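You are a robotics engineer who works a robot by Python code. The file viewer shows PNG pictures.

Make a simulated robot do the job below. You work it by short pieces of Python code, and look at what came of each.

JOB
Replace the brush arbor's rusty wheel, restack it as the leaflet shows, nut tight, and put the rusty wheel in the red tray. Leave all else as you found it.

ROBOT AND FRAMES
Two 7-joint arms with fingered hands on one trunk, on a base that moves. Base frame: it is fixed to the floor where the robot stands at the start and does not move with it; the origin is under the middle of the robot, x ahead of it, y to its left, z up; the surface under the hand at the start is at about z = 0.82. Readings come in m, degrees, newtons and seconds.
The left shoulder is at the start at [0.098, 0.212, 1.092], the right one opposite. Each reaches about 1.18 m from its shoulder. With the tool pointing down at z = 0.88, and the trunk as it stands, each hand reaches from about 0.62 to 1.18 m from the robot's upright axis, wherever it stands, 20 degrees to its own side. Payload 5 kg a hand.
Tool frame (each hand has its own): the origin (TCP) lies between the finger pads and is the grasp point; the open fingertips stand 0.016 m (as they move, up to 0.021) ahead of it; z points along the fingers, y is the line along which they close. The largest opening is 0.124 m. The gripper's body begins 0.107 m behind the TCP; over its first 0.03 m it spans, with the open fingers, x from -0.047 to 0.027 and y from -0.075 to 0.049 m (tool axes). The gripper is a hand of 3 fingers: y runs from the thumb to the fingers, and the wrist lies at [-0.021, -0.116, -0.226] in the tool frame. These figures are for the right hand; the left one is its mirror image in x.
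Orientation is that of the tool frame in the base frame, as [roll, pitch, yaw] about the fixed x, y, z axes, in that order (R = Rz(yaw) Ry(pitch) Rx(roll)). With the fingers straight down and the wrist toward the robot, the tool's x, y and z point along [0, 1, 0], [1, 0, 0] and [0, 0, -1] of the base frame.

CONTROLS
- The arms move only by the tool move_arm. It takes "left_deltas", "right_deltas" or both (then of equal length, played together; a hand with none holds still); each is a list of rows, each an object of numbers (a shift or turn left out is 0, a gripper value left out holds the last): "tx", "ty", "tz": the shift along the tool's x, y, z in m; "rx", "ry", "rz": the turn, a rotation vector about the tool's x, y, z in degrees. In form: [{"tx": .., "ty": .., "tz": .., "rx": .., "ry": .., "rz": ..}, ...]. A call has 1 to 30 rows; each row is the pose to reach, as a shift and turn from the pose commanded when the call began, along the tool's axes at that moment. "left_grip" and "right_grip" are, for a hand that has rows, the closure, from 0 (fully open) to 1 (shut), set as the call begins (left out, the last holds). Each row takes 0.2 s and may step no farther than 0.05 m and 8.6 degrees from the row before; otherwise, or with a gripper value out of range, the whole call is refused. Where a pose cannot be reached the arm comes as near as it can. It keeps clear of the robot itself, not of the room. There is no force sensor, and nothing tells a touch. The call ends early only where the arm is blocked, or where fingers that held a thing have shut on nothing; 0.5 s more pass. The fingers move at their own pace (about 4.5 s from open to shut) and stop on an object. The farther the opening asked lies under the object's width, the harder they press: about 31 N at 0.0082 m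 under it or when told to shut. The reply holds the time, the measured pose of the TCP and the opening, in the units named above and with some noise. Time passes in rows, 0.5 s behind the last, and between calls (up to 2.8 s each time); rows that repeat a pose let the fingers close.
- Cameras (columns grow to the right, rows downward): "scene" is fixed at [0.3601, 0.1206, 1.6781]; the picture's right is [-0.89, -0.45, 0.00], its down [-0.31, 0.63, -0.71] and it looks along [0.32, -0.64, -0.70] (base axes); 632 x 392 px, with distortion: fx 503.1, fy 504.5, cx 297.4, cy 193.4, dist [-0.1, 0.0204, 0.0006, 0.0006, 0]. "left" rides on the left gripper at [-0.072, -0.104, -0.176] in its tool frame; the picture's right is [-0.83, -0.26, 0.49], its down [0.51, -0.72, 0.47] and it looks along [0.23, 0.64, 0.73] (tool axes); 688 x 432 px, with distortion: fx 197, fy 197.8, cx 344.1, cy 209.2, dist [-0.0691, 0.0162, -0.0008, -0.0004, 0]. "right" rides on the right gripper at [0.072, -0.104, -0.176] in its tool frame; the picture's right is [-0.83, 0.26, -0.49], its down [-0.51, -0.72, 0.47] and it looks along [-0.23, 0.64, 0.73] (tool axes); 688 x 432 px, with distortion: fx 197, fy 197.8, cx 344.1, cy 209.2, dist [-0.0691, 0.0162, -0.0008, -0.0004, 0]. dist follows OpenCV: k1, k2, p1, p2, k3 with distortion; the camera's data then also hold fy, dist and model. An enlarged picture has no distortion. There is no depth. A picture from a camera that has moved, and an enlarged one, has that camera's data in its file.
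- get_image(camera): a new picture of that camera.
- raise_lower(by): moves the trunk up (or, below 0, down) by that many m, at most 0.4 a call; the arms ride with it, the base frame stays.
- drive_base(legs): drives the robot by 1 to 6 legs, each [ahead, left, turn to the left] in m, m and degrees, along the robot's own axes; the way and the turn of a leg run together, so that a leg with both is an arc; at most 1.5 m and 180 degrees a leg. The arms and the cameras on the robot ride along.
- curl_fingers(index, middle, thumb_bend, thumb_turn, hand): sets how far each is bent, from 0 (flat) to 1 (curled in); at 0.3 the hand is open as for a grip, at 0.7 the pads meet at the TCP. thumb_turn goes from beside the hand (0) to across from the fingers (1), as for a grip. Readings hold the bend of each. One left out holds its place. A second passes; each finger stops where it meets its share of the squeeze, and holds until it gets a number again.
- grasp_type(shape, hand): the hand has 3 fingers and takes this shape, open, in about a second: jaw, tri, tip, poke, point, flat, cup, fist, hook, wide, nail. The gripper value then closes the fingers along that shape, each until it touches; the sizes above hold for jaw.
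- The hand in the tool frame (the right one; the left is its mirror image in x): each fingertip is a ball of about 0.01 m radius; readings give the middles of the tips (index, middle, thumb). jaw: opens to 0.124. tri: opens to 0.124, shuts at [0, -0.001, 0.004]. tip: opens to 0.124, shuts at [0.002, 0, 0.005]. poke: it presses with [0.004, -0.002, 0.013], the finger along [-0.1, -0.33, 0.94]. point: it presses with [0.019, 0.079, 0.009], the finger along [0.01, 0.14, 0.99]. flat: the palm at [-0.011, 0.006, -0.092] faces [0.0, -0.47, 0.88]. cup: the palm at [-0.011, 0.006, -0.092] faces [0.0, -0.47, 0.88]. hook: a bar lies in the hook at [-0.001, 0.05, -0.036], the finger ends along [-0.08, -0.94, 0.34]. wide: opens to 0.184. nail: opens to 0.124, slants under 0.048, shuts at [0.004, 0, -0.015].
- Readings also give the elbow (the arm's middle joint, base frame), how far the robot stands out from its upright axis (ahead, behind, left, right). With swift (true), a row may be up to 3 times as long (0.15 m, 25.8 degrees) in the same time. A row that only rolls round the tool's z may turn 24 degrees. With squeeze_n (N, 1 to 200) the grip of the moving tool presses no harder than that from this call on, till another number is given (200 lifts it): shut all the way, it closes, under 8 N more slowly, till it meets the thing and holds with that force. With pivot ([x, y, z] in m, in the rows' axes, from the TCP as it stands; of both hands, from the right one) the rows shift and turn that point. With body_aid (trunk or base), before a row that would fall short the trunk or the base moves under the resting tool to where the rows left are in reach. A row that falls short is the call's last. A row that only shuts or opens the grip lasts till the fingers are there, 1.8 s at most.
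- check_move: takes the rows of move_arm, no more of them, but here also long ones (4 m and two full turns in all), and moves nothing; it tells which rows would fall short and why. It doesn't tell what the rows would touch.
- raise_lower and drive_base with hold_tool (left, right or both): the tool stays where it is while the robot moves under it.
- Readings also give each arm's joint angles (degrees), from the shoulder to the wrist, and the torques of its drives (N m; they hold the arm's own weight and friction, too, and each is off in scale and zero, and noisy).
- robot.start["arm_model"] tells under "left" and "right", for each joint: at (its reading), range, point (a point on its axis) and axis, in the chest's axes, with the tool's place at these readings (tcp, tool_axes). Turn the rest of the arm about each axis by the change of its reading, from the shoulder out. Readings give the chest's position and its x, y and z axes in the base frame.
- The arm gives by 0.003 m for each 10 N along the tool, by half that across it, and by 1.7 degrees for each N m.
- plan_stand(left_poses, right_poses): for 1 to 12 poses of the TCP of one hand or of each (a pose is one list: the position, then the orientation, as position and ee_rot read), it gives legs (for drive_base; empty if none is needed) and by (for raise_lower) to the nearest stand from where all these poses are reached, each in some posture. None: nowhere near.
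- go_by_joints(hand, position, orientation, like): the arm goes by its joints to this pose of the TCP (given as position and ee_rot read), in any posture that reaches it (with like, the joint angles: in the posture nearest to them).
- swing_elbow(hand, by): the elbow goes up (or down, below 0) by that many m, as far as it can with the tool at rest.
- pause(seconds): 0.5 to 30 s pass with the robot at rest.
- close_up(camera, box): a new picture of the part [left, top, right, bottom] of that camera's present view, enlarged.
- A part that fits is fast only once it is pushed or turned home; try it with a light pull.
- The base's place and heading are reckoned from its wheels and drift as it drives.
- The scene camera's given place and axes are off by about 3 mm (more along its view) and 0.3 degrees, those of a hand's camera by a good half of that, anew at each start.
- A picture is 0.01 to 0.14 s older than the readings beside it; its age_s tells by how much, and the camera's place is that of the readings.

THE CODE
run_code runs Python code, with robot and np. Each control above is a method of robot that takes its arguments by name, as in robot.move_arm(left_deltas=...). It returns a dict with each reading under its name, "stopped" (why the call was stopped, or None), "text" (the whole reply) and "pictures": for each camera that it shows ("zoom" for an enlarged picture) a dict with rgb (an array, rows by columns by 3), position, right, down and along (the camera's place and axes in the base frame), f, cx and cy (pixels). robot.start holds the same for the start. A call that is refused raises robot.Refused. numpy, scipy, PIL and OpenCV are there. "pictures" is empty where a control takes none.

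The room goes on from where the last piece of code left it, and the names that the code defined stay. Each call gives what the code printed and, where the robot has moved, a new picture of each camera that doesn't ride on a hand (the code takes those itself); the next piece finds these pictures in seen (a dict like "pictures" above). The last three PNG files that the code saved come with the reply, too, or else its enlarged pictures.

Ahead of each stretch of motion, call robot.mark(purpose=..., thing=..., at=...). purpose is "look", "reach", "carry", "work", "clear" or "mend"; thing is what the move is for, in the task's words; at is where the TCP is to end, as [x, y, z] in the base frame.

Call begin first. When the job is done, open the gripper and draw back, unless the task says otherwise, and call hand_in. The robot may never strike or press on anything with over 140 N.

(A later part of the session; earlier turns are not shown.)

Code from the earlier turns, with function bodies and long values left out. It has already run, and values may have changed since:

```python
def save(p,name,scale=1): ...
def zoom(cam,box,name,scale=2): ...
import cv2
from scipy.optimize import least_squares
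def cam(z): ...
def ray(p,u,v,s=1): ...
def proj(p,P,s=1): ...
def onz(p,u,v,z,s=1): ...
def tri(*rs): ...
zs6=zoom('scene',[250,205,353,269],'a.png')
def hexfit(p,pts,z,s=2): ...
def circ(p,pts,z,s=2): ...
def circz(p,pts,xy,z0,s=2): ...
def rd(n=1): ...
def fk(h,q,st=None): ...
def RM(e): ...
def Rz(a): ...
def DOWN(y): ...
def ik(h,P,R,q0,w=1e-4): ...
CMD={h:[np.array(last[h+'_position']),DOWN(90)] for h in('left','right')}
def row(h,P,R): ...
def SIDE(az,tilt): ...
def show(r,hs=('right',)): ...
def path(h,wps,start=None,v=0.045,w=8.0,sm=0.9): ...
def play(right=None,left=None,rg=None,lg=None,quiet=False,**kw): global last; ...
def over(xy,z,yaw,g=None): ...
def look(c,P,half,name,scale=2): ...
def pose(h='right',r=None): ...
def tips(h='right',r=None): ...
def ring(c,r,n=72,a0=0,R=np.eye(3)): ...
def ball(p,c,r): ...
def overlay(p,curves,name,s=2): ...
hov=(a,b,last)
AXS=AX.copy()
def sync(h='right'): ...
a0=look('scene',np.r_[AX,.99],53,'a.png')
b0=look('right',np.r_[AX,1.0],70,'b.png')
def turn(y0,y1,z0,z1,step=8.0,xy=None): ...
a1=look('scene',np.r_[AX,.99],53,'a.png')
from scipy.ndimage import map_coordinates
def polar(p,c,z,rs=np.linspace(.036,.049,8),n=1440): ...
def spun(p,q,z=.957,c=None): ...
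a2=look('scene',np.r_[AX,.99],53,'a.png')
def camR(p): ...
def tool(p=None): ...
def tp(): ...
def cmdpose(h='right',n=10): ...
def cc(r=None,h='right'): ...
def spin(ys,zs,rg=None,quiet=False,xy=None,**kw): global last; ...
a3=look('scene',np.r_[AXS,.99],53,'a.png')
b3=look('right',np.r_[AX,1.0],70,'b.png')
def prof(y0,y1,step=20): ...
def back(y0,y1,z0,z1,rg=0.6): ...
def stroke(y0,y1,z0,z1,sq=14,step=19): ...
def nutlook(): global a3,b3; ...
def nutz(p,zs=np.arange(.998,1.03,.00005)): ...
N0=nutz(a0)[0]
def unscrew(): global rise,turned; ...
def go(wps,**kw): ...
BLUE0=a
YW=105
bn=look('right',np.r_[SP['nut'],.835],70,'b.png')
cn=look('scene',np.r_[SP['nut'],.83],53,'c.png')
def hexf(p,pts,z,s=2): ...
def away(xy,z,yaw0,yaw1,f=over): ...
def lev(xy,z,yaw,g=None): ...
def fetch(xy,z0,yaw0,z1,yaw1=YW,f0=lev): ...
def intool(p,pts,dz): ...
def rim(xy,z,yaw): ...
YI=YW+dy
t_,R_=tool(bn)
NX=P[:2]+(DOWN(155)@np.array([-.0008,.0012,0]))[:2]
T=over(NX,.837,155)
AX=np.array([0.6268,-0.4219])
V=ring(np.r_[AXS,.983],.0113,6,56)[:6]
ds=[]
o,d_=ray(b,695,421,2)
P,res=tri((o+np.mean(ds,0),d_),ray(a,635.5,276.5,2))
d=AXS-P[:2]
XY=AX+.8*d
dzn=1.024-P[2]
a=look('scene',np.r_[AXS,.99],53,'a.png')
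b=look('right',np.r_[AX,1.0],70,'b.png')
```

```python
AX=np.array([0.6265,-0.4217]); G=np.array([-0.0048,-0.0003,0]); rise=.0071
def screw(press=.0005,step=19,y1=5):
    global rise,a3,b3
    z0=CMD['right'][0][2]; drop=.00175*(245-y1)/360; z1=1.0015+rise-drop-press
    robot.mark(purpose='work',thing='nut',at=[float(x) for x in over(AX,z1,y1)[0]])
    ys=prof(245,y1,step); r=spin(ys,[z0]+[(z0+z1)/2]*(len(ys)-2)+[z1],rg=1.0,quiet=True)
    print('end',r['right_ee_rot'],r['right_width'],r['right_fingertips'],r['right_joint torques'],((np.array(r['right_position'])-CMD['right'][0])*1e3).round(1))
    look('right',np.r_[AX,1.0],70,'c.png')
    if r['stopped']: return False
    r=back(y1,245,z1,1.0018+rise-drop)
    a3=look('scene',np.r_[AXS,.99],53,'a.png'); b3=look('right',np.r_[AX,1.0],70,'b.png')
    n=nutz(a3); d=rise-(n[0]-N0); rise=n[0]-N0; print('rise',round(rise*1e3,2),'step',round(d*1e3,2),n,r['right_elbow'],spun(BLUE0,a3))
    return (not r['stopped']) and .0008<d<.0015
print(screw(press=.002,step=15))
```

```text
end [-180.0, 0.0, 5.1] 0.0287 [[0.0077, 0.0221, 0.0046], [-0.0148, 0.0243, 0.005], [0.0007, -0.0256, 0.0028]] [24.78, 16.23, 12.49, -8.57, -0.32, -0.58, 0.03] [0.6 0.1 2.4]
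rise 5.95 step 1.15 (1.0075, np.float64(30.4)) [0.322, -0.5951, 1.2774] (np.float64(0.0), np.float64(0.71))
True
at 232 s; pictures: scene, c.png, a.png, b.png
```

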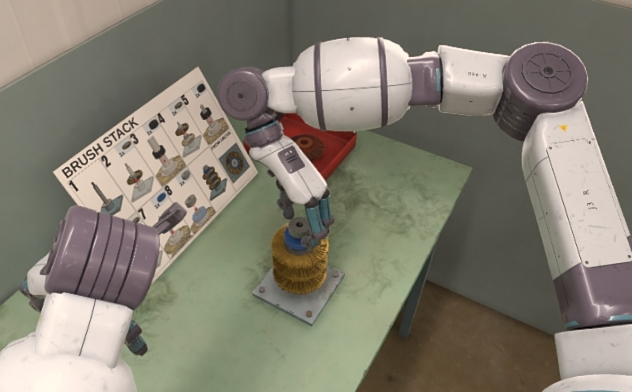

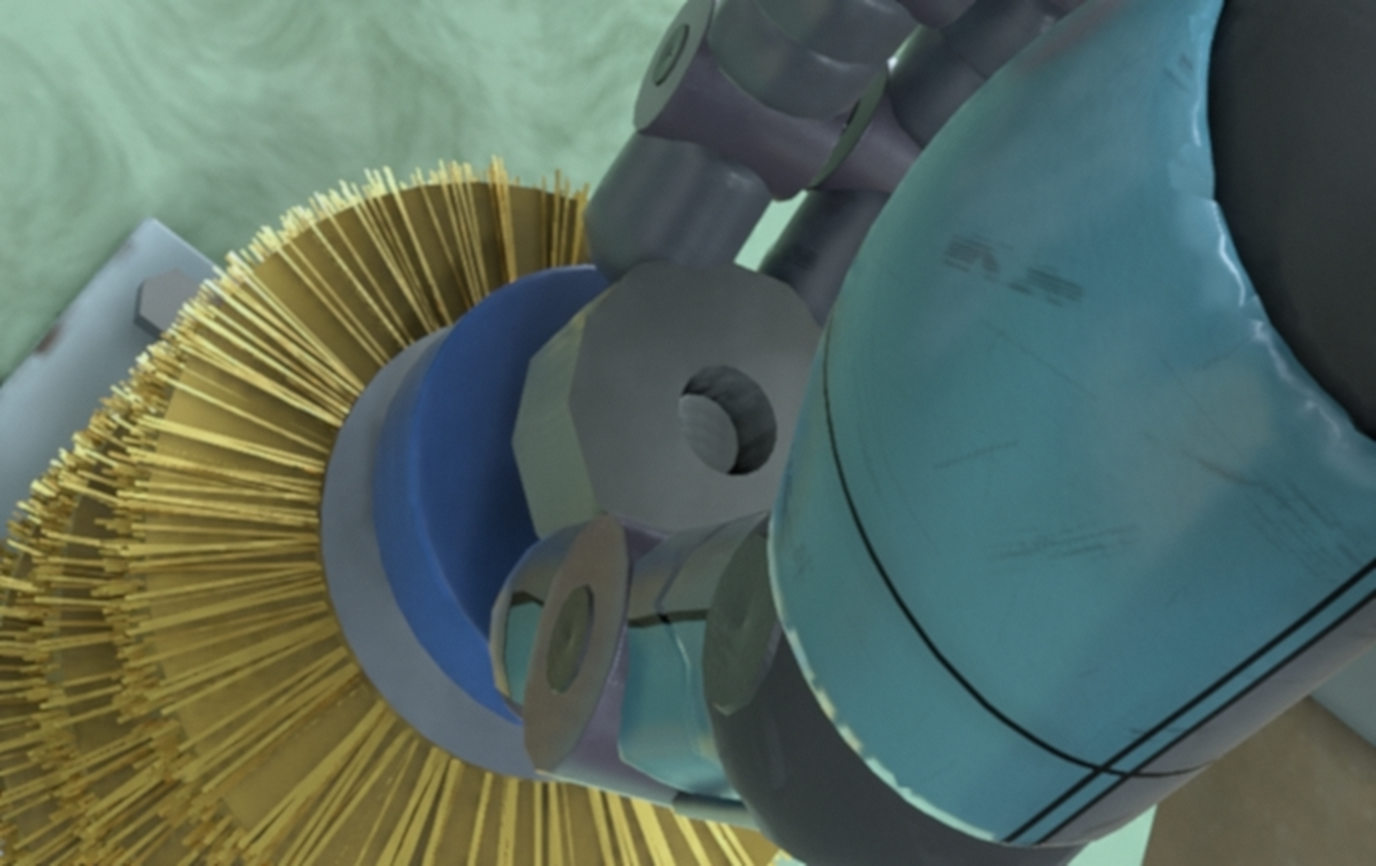

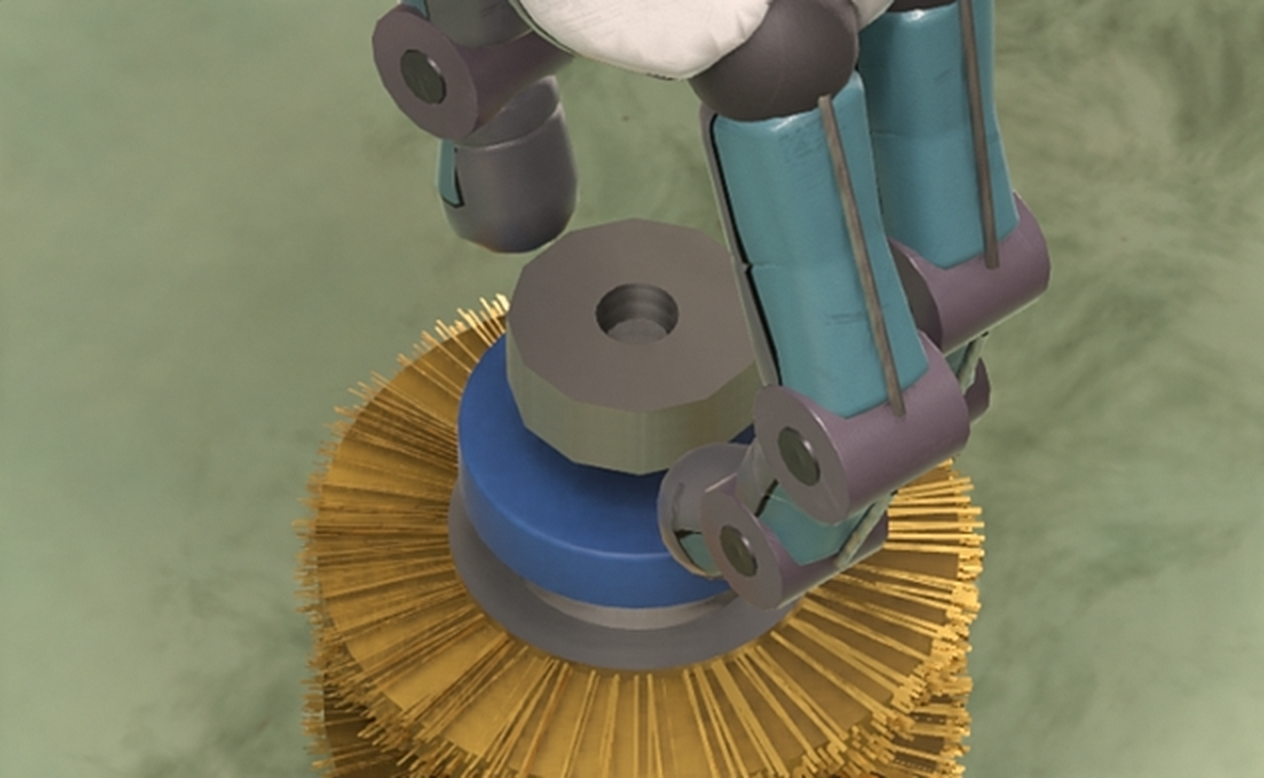

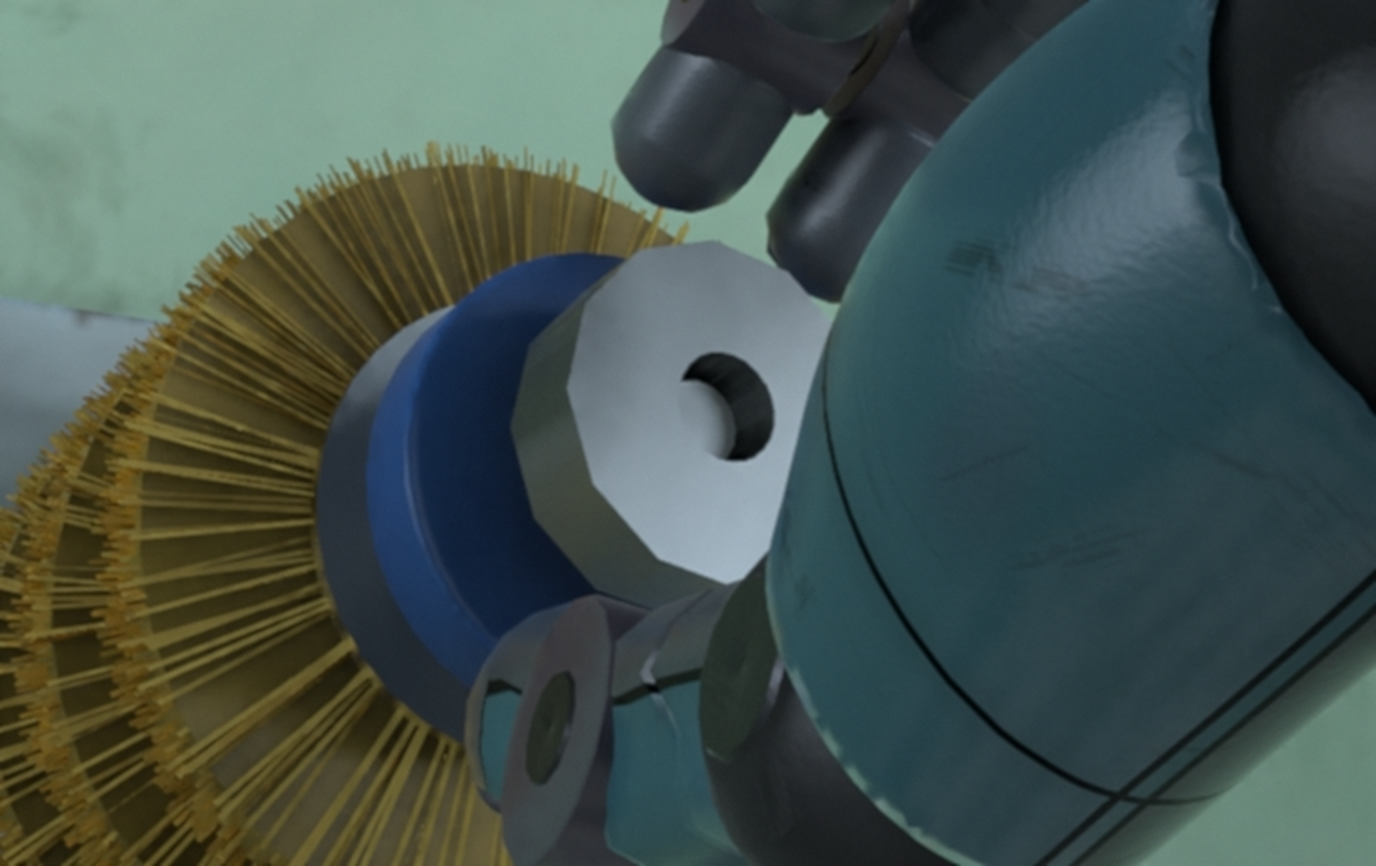

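```python
print(robot.check_move(right_deltas=[{'rz':float(x)} for x in range(15,271,15)])['text'])
def back(y0,y1,z0,z1,rg=0.6):
    ys=prof(y0,y1,22.5); return spin(ys,[z0]*(len(ys)-1)+[z1],rg=rg,quiet=True)
for k in range(4):
    if not screw(y1=-10): break
```

```text
every row is in reach
right fingertips at the last pose, as now bent (base frame): [[0.617, -0.46, 1.003], [0.597, -0.451, 1.003], [0.64, -0.394, 1.004]]
end [179.9, 0.1, -10.3] 0.0302 [[0.0085, 0.0212, 0.0047], [-0.0153, 0.0246, 0.0031], [-0.0006, -0.0267, 0.0031]] [29.07, 16.4, 14.01, -8.11, 0.35, -1.5, -0.06] [ 1.4 -0.7 -1.1]
rise 4.8 step 1.15 (1.00635, np.float64(28.4)) [0.3213, -0.5926, 1.2772] (np.float64(0.0), np.float64(0.71))
end [-179.9, -0.1, -9.9] 0.0298 [[0.0088, 0.0224, 0.0032], [-0.0164, 0.0243, 0.0049], [-0.0001, -0.0257, 0.0038]] [28.68, 15.9, 13.87, -8.68, -0.17, -0.84, 0.1] [ 1.  -0.9  0.7]
rise 3.45 step 1.35 (1.005, np.float64(28.8)) [0.3232, -0.5916, 1.2737] (np.float64(0.0), np.float64(0.7))
end [179.9, 0.1, -10.0] 0.0305 [[0.0068, 0.0236, 0.004], [-0.0159, 0.0231, 0.0056], [-0.0007, -0.0276, 0.0032]] [28.47, 15.49, 13.61, -9.72, -0.87, -0.38, 0.15] [-1.1 -0.5  1.3]
rise 2.3 step 1.15 (1.00385, np.float64(38.1)) [0.3199, -0.5974, 1.2742] (np.float64(0.0), np.float64(0.68))
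end [179.7, -0.1, -10.1] 0.0281 [[0.0086, 0.0215, 0.0055], [-0.0158, 0.0235, 0.0054], [0.0016, -0.0273, 0.0033]] [27.79, 15.9, 13.49, -9.02, -0.09, -0.33, 0.02] [ 0.4 -1.8  1.4]
rise 1.0 step 1.3 (1.00255, np.float64(51.6)) [0.3182, -0.598, 1.2768] (np.float64(0.0), np.float64(0.69))
at 271 s; pictures: scene, c.png, a.png, b.png
```

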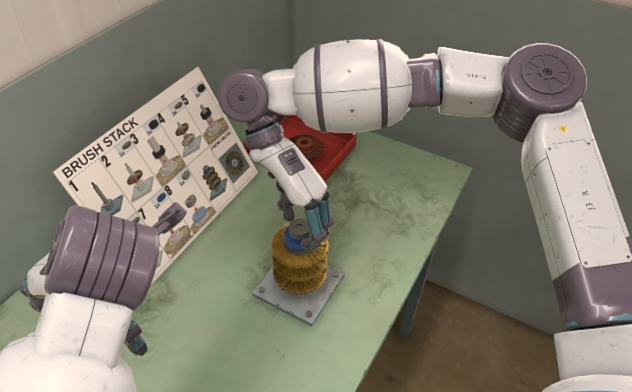

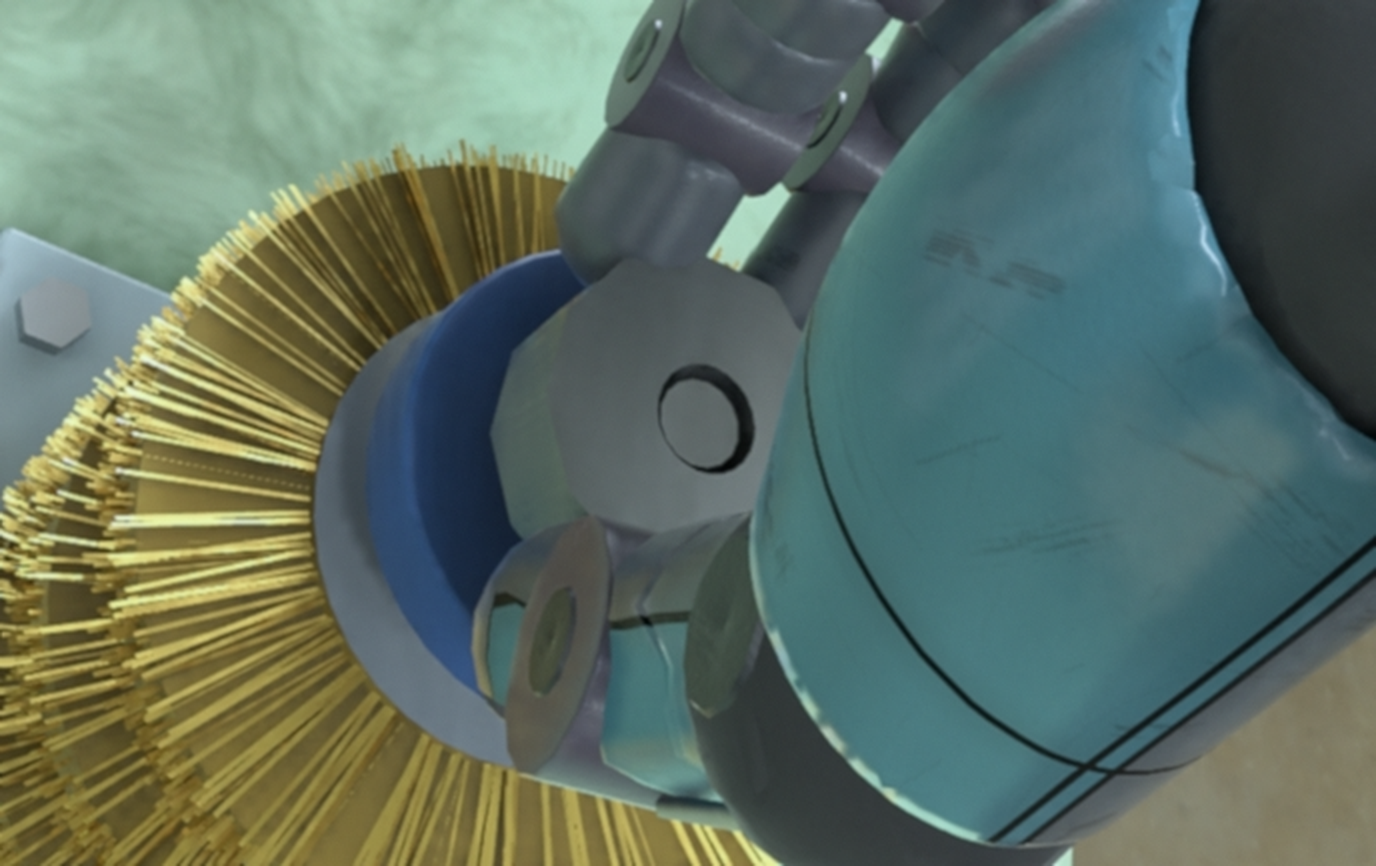

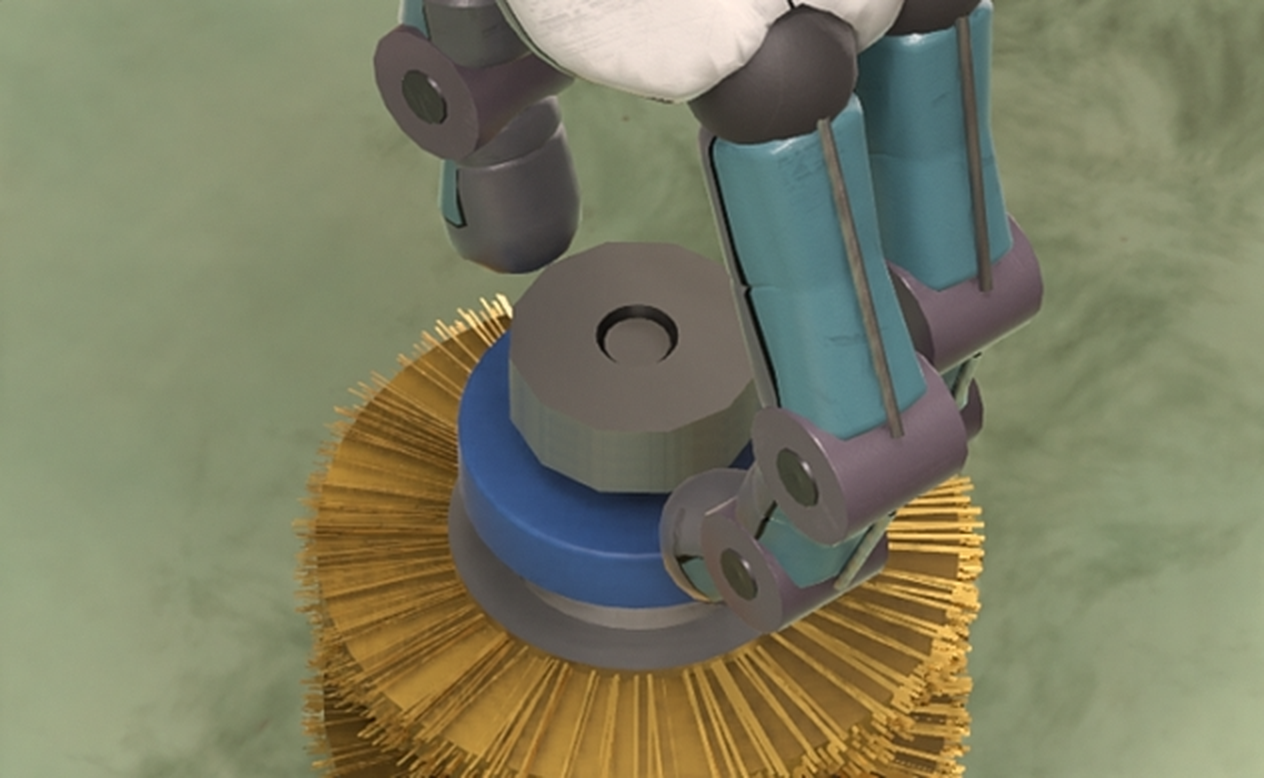

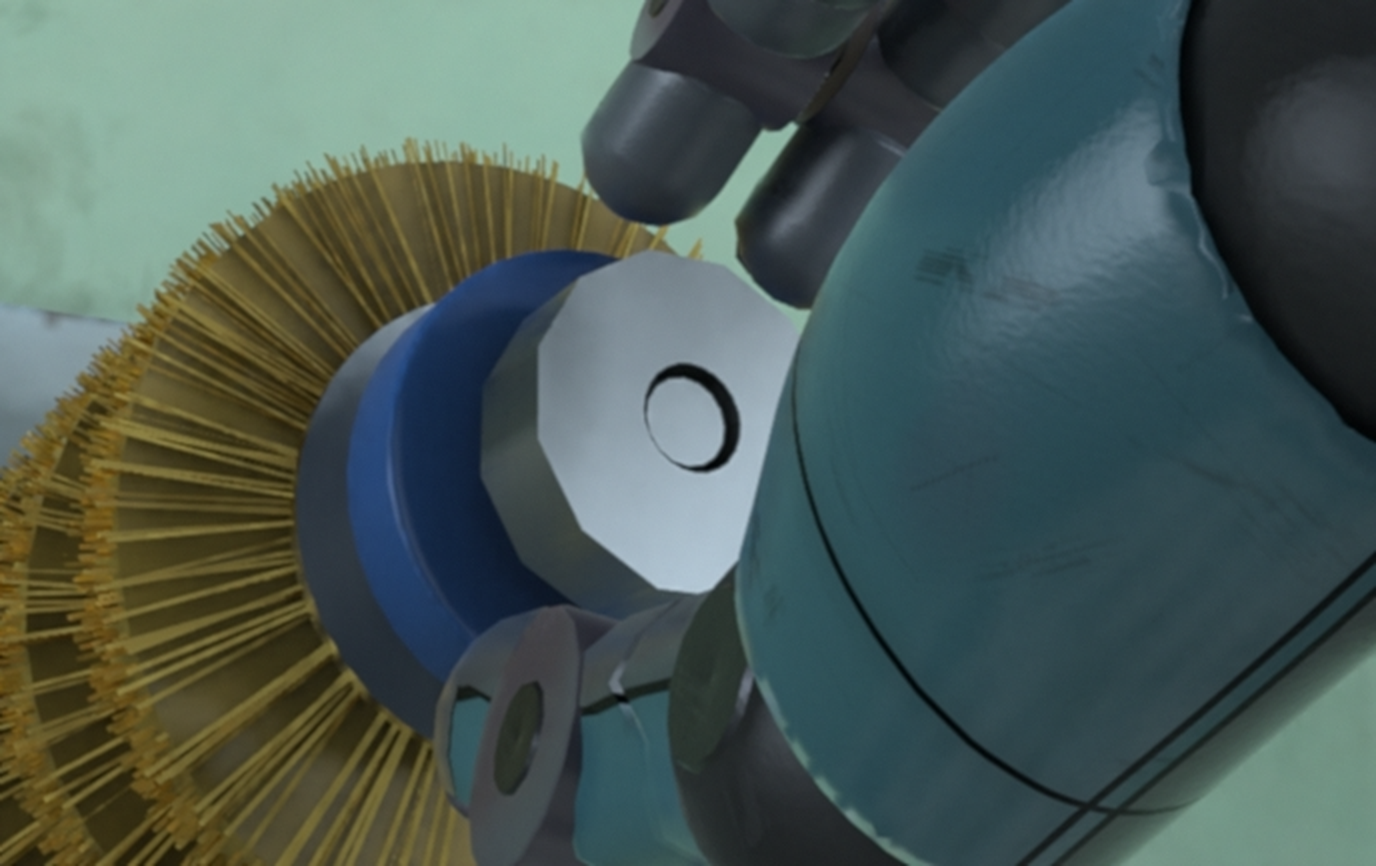

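```python
def nutang(p,z,c0):
    g=p['rgb'].astype(float); best=(0,)
    g=cv2.GaussianBlur(g,(0,0),.7)
    def sc(x):
        c=np.r_[x[0],x[1],z]; V=ring(c,.02,12,x[2]); s=0
        t=np.linspace(.08,.92,7)[:,None,None]; P=(V[:-1]*(1-t)+V[1:]*t); n=(V[:-1]+V[1:])/2-c; n/=np.linalg.norm(n,axis=1)[:,None]
        o=proj(p,(P+.0003*n).reshape(-1,3)); i=proj(p,(P-.0003*n).reshape(-1,3))
        d=np.stack([map_coordinates(g[...,k],[o[:,1],o[:,0]],order=1)-map_coordinates(g[...,k],[i[:,1],i[:,0]],order=1) for k in range(3)],1)
        return np.sqrt(np.linalg.norm(d,axis=1)).mean()
    s=[sc([*c0,an]) for an in np.arange(0,30,.5)]; return np.argmax(s)*.5
print('orig',nutang(zs6,1.0016,AXS),'30deg hand',nutang(a1,1.0016,AXS),'now',nutang(a3,1.0026,AXS))
robot.mark(purpose='work',thing='nut',at=[float(x) for x in over(AX,1.0012,20)[0]])
ys=prof(245,56,16); r=spin(ys,[1.0025]+[1.002]*(len(ys)-2)+[1.0015],rg=1.0,squeeze_n=200)
a3=look('scene',np.r_[AXS,.99],53,'a.png'); b3=look('right',np.r_[AX,1.0],70,'b.png'); print(nutz(a3),nutang(a3,1.0016,AXS),spun(BLUE0,a3))
```

```text
orig 24.5 30deg hand 7.0 now 8.5
t 275.1 stopped None
right [ 0.6306 -0.4156  1.001 ] [179.9, 0.0, 56.6] err mm [ 1.2  2.3 -0.5] deg [-0.1 -0.1  0.6] w 0.0266
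   tips [[0.0092, 0.0187, 0.0038], [-0.0149, 0.0254, 0.0044], [-0.0029, -0.0261, 0.0031]] bend [0.64, 0.6, 0.6, 1.0] elbow [0.1761, -0.637, 1.3051]
   q [25.3, 116.9, 16.5, 127.6, 75.9, -71.0, 85.6] tau [22.77, 24.6, 16.55, -9.31, -1.3, -1.28, 0.12]
(1.0018, np.float64(47.7)) 8.0 (np.float64(0.25), np.float64(0.74))
at 275 s; pictures: scene, a.png, b.png
```

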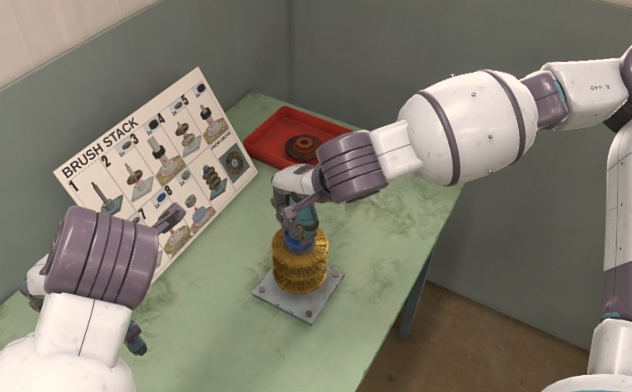

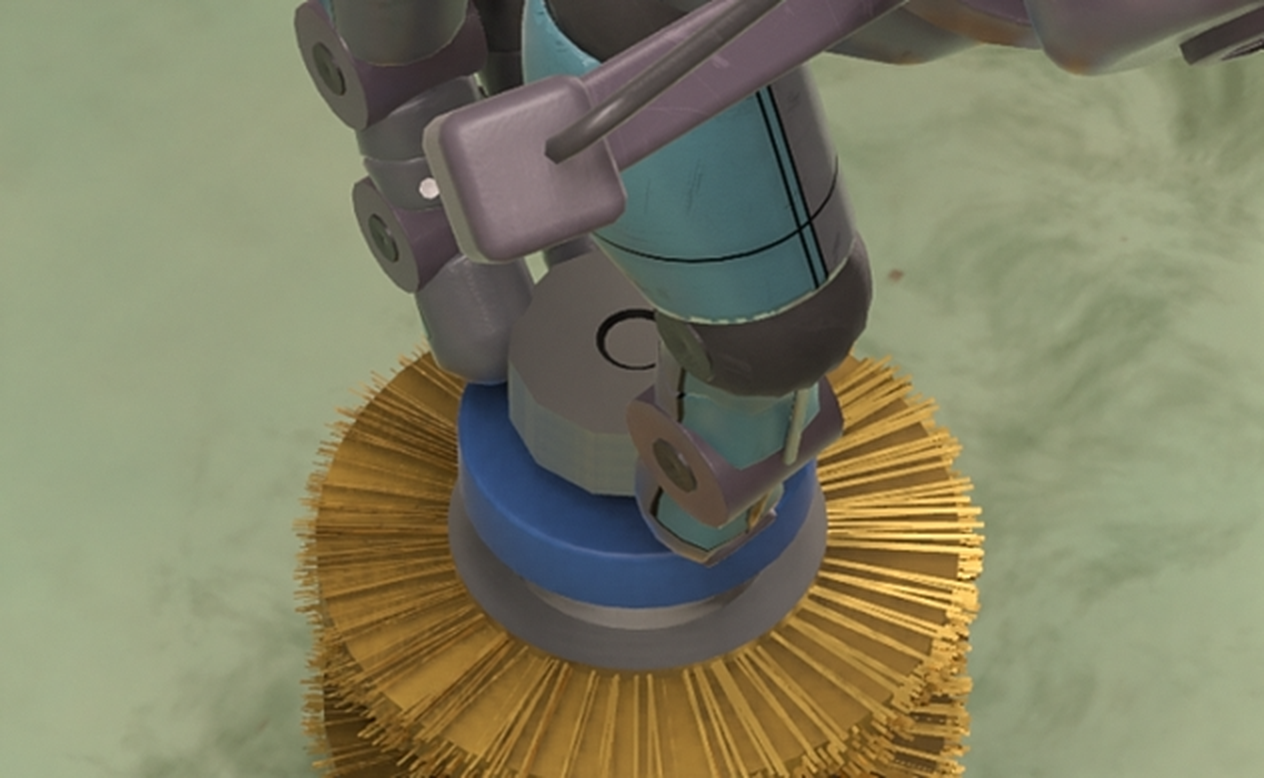

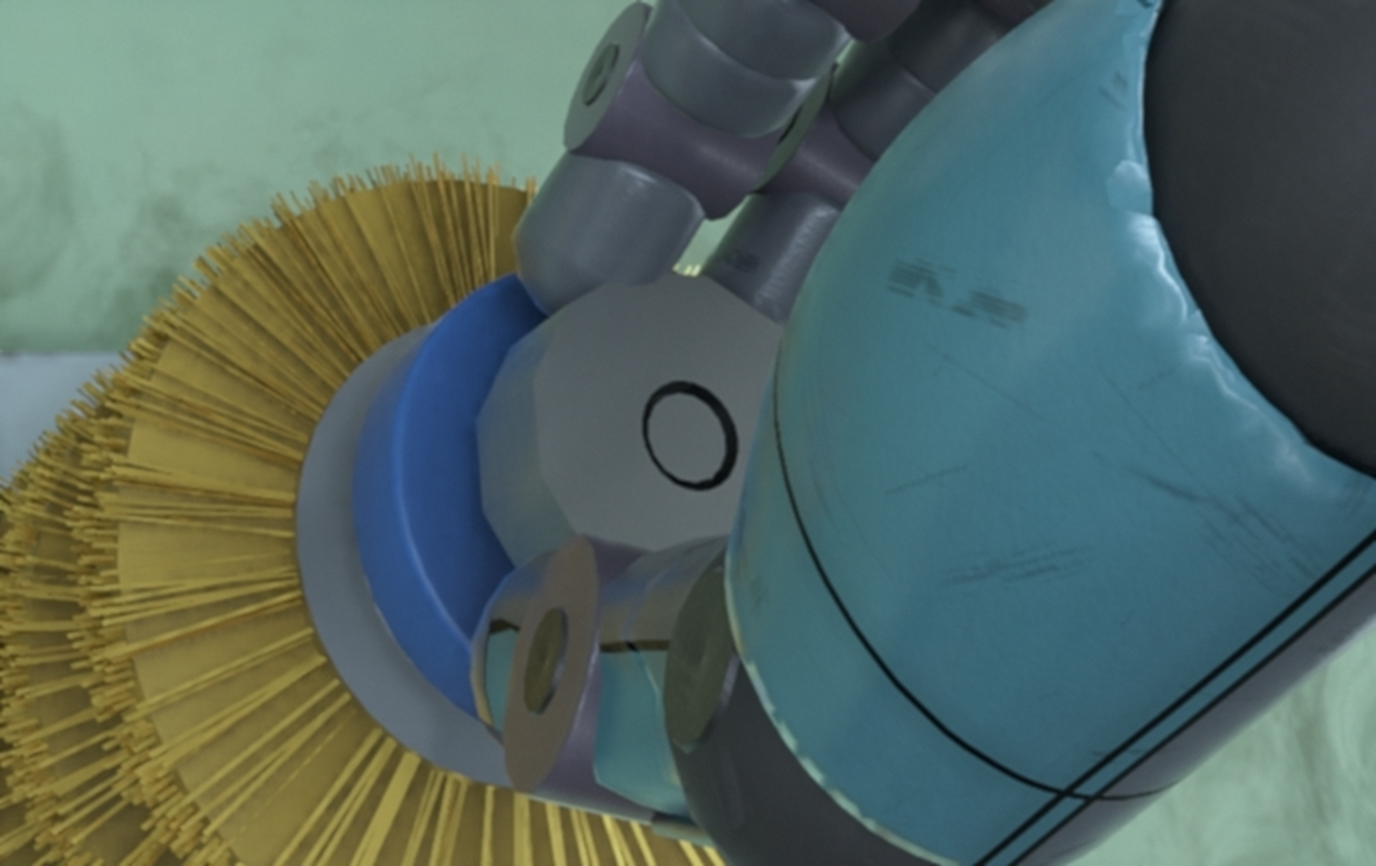

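```python
def hole(p,z):
    g=cv2.GaussianBlur(p['rgb'].astype(float).mean(2),(0,0),.8); best=None
    for dx in np.arange(-.005,.005,.0002):
        for dy in np.arange(-.005,.005,.0002):
            c=np.r_[AX+[dx,dy],z]; o=proj(p,ring(c,.0066,24)); i=proj(p,ring(c,.006,24))
            s=np.clip(map_coordinates(g,[o[:,1],o[:,0]],order=1)-map_coordinates(g,[i[:,1],i[:,0]],order=1),-30,40).mean()
            if best is None or s>best[0]: best=(s,c[:2])
    return best[1]
def handang(p): return nutang(p,1.002,hole(p,1.002))
print('orig',handang(b0),'before',handang(b3))
r=spin(list(np.linspace(56,22,7)[1:]),1.0013)
b3=look('right',np.r_[AX,1.0],70,'b.png'); a3=look('scene',np.r_[AXS,.99],53,'a.png'); print('after',handang(b3),spun(BLUE0,a3))
```

```text
orig 23.5 before 3.5
t 276.8 stopped None
right [ 0.6393 -0.4199  0.9991] [179.8, -0.3, 22.8] err mm [ 8.2  0.3 -2.2] deg [-0.1 -0.4  0.8] w 0.0225
   tips [[0.0095, 0.0109, 0.0018], [-0.0167, 0.0233, 0.0051], [0.0164, -0.0052, -0.003]] bend [0.71, 0.62, 0.62, 0.96] elbow [0.2367, -0.5716, 1.3737]
   q [16.1, 129.5, 21.0, 123.1, 85.0, -82.8, 118.0] tau [26.11, 18.55, 11.69, -3.25, 2.24, -4.97, -0.78]
after 18.5 (np.float64(0.25), np.float64(0.73))
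at 277 s; pictures: scene, b.png, a.png
```

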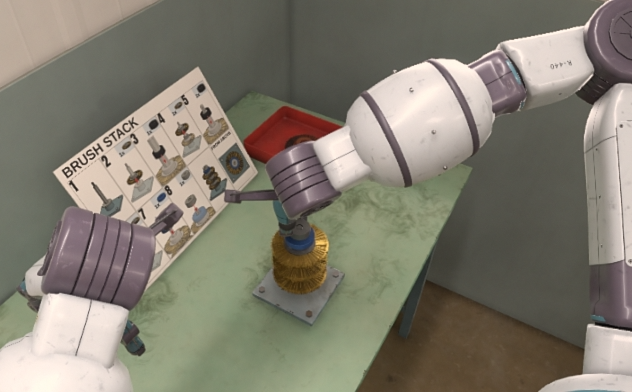

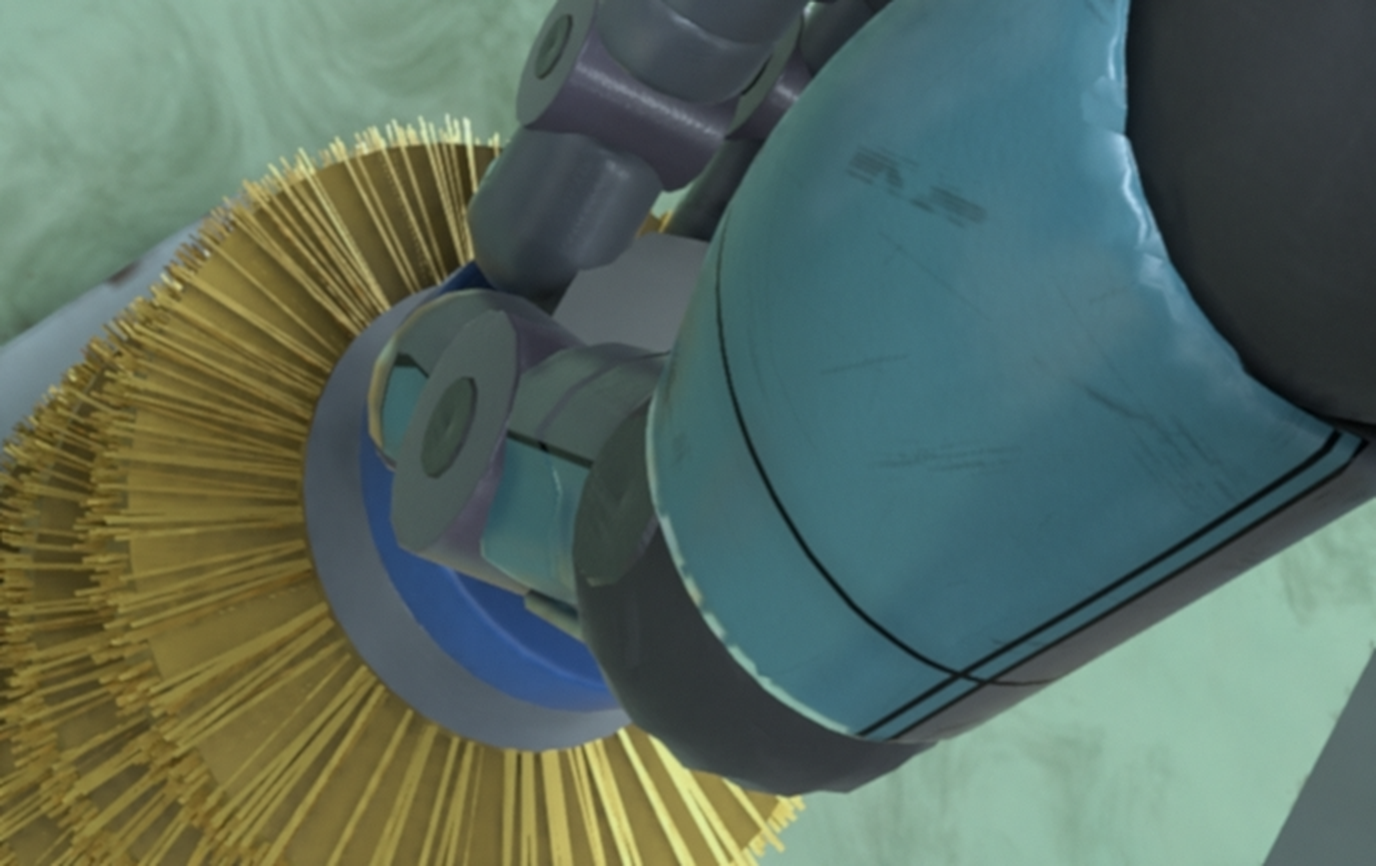

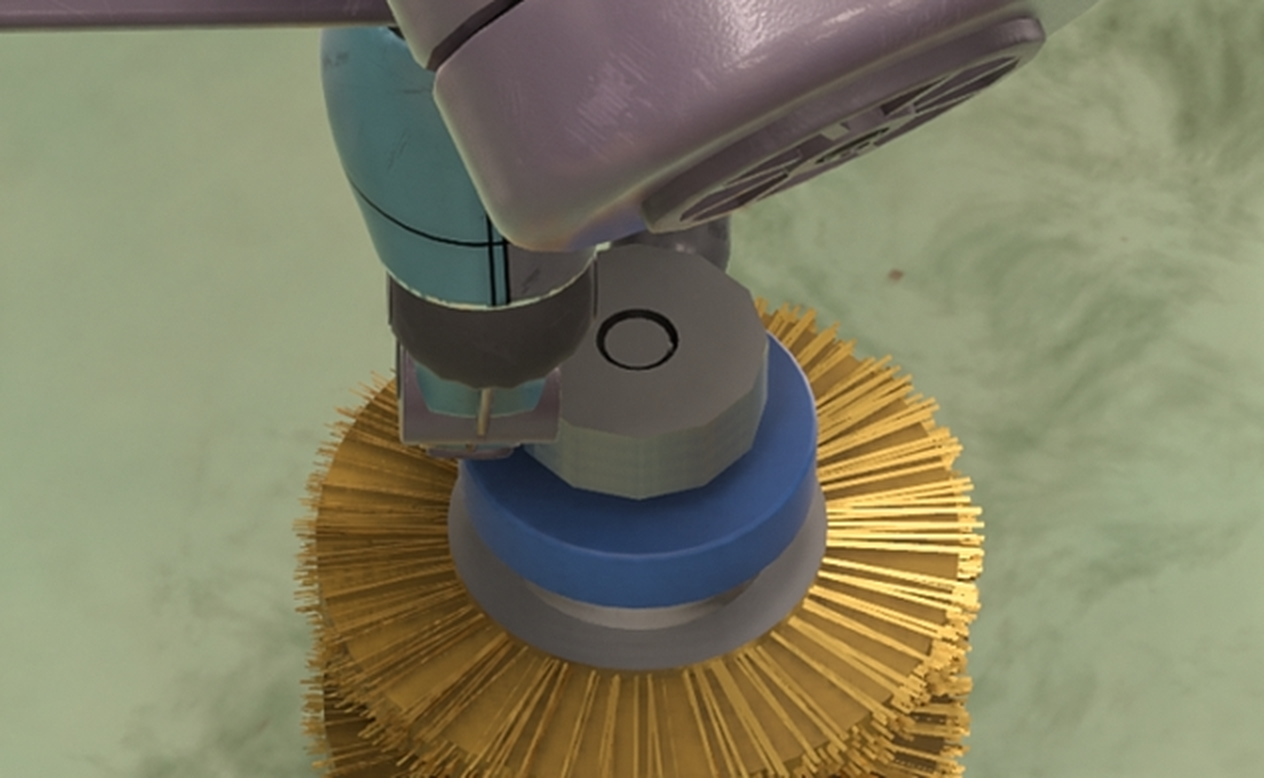

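```python
robot.mark(purpose='work',thing='nut',at=[float(x) for x in over(AX,1.0012,131.5)[0]])
r=play(right=[tuple(CMD['right'])],rg=0.58)
if r['right_width']>.044:
    G=np.array([-0.003,0,0]); r=back(22,131.5,1.0018,1.0012,rg=0.58); show(r)
a3=look('scene',np.r_[AXS,.99],53,'a.png'); b3=look('right',np.r_[AX,1.0],70,'b.png'); print(nutz(a3),nutang(a3,1.0016,AXS),handang(b3))
z7=zoom('scene',[250,205,353,269],'c.png')
def edgefit(p):
    g=p['rgb'].astype(float).mean(2); out=[]
    for an in np.radians(np.arange(0,360,10)):
        rr_=np.linspace(.0057,.0070,40); uv=proj(p,np.r_[AXS,1.0016]+rr_[:,None]*[np.cos(an),np.sin(an),0]); v=map_coordinates(g,[uv[:,1],uv[:,0]],order=3); dv=np.clip(np.gradient(v),0,None)**3
        out.append((rr_@dv/dv.sum())*np.array([np.cos(an),np.sin(an)]))
    P=np.array(out); q=least_squares(lambda q:np.linalg.norm(P-q[:2],axis=1)-q[2],[0,0,.006],loss='soft_l1',f_scale=5e-5).x
    return round(q[:2]@[.4476,-.8942]*1.12e3,3)
print('height mm',[edgefit(p) for p in(zs6,hov[0],a0,a1,a2)],'now',edgefit(z7),edgefit(a3))
im=np.concatenate([zs6['rgb'][60:240,200:410],z7['rgb'][60:240,200:410]],1); save({'rgb':im},'c.png',3.3)
```

```text
t 278.1 stopped None
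right [ 0.6309 -0.4209  1.0005] [-179.9, 0.0, 22.1] err mm [-0.2 -0.7 -0.8] deg [0.1 0.  0.1] w 0.0524
   tips [[0.0076, 0.0366, 0.0051], [-0.0157, 0.0362, 0.0046], [0.0007, -0.0371, 0.0041]] bend [0.53, 0.53, 0.54, 1.0] elbow [0.2371, -0.5738, 1.3771]
   q [16.3, 129.4, 20.8, 123.3, 85.6, -83.4, 118.2] tau [23.64, 19.75, 14.43, -9.02, -0.85, -0.46, 0.13]
t 280.4 stopped None
right [ 0.6257 -0.4193  1.0007] [179.7, 0.1, 131.4] err mm [ 1.2  0.2 -0.5] deg [ 0.1 -0.3 -0.1] w 0.0523
   tips [[0.0076, 0.0366, 0.0051], [-0.0157, 0.0362, 0.0046], [0.0007, -0.0371, 0.0041]] bend [0.53, 0.53, 0.54, 1.0] elbow [0.1431, -0.6796, 1.1827]
   q [28.7, 100.5, 17.1, 114.3, 113.5, -58.4, -16.7] tau [20.17, 29.14, 19.33, -4.0, 0.75, 1.09, 0.11]
(1.0016, np.float64(66.1)) 27.5 27.0
c.png 6.07 times; it has an f, cx and cy of its own (389, 632, 3)
height mm [np.float64(0.016), np.float64(0.125), np.float64(0.049), np.float64(0.097), np.float64(0.353)] now 0.006 0.084
at 280 s; pictures: scene, a.png, b.png, c.png
```

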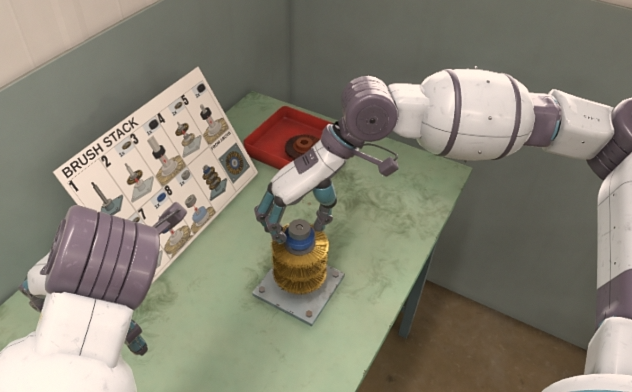

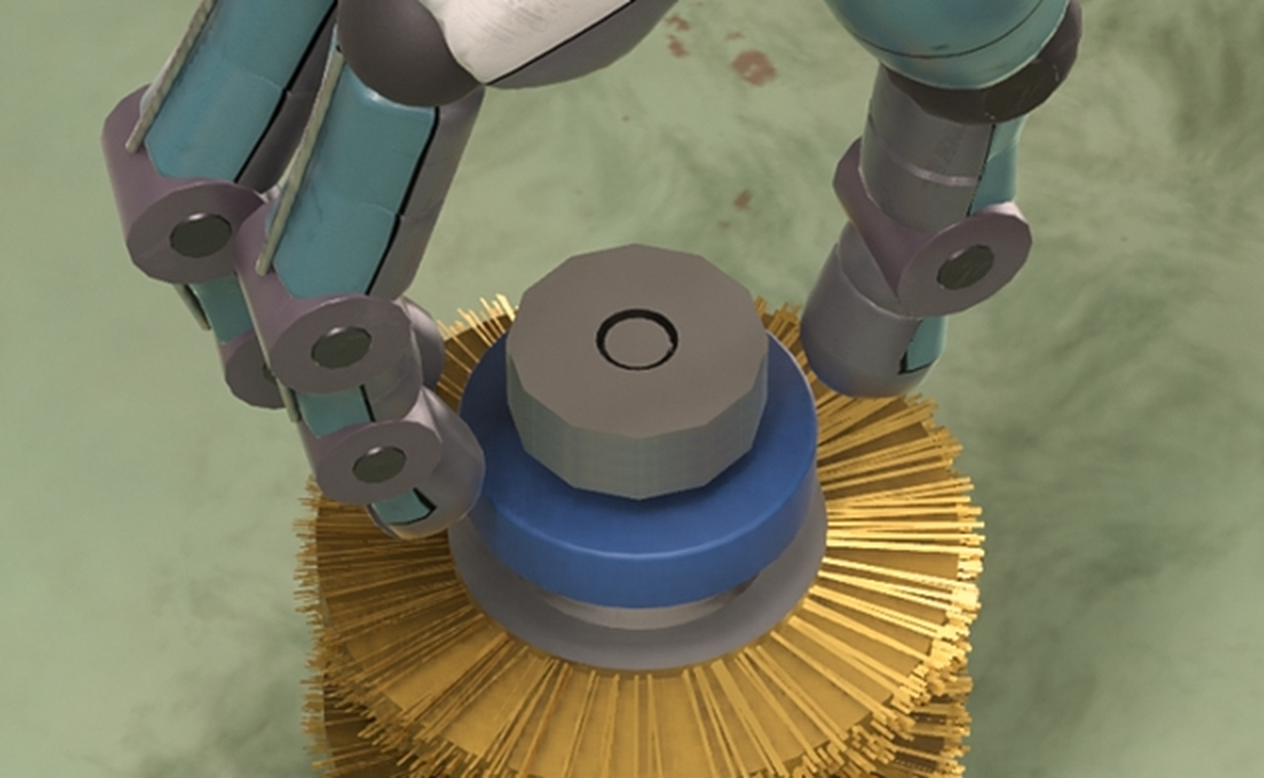

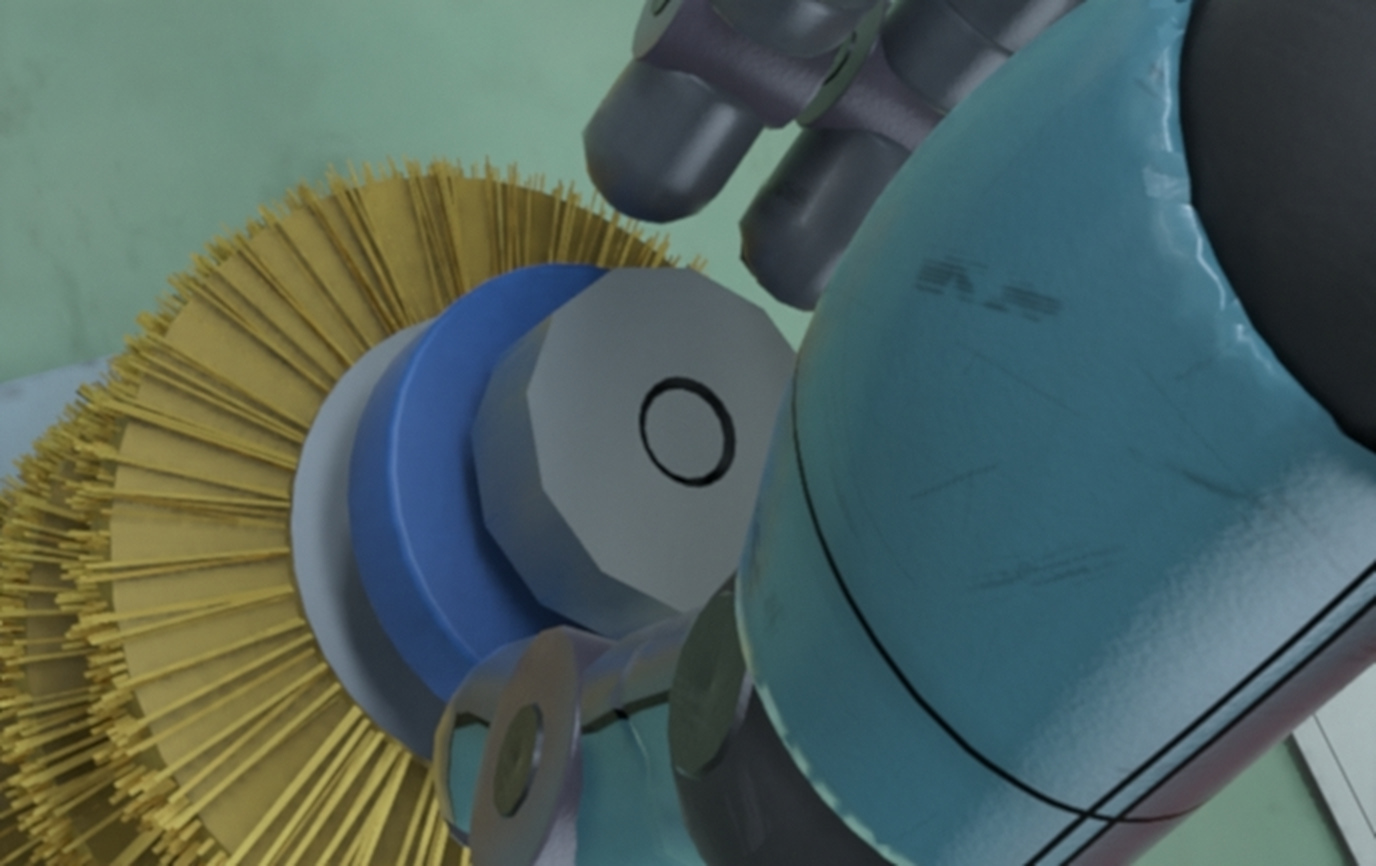

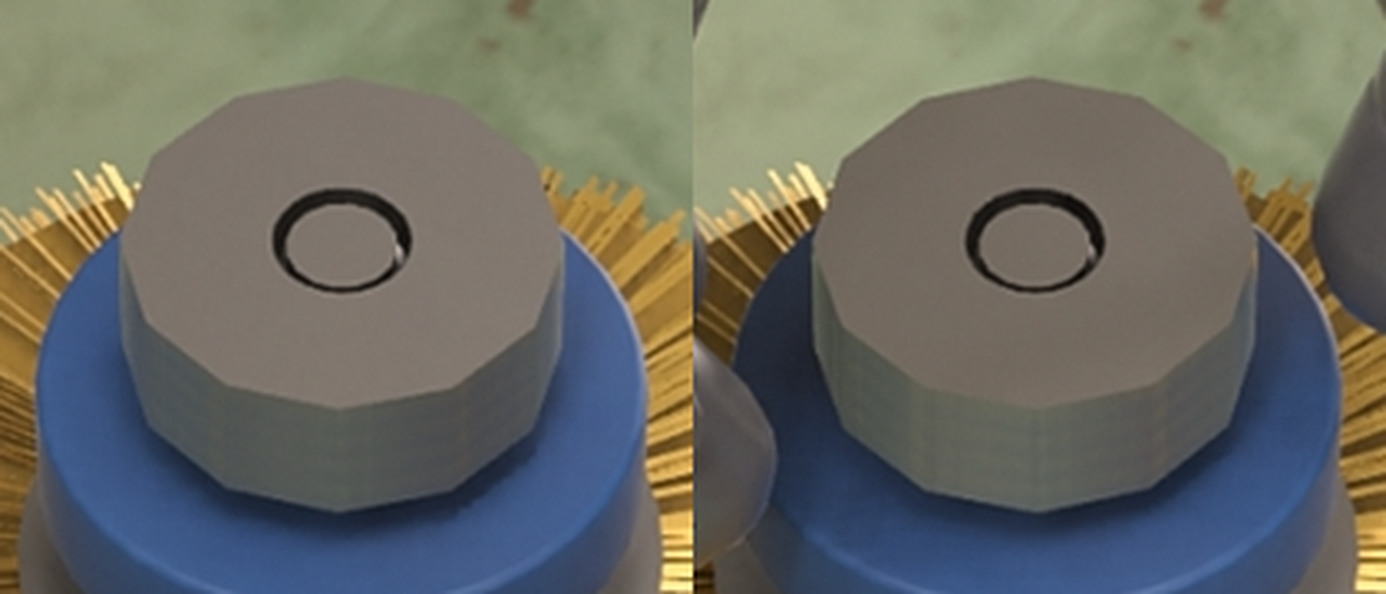

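```python
AX=np.array([0.6260,-0.4218])
robot.mark(purpose='work',thing='nut',at=[float(x) for x in over(AX,1.0008,108)[0]])
r=spin([131.5,131.5,131.5,128,123,118,113],1.0008,rg=1.0,squeeze_n=200)
a3=look('scene',np.r_[AXS,.99],53,'a.png'); b3=look('right',np.r_[AX,1.0],70,'b.png'); print(nutz(a3),nutang(a3,1.0016,AXS),handang(b3),cc())
```

```text
t 283.3 stopped None
right [ 0.6231 -0.4167  1.0003] [-179.8, -0.2, 113.5] err mm [-1.7  2.3 -0.5] deg [0.1 0.3 0.5] w 0.0261
   tips [[0.0096, 0.0205, 0.004], [-0.0164, 0.0239, 0.004], [-0.0072, -0.0266, 0.0028]] bend [0.63, 0.61, 0.6, 1.0] elbow [0.1345, -0.6797, 1.1778]
   q [35.5, 99.6, 11.8, 119.7, 98.6, -58.4, 9.2] tau [19.39, 29.29, 19.57, -7.91, -1.08, 1.7, 0.28]
(1.0016, np.float64(65.1)) 26.0 25.5 (array([-0.0063, -0.0004]), np.float64(0.026256682012410115))
at 283 s; pictures: scene, a.png, b.png
```

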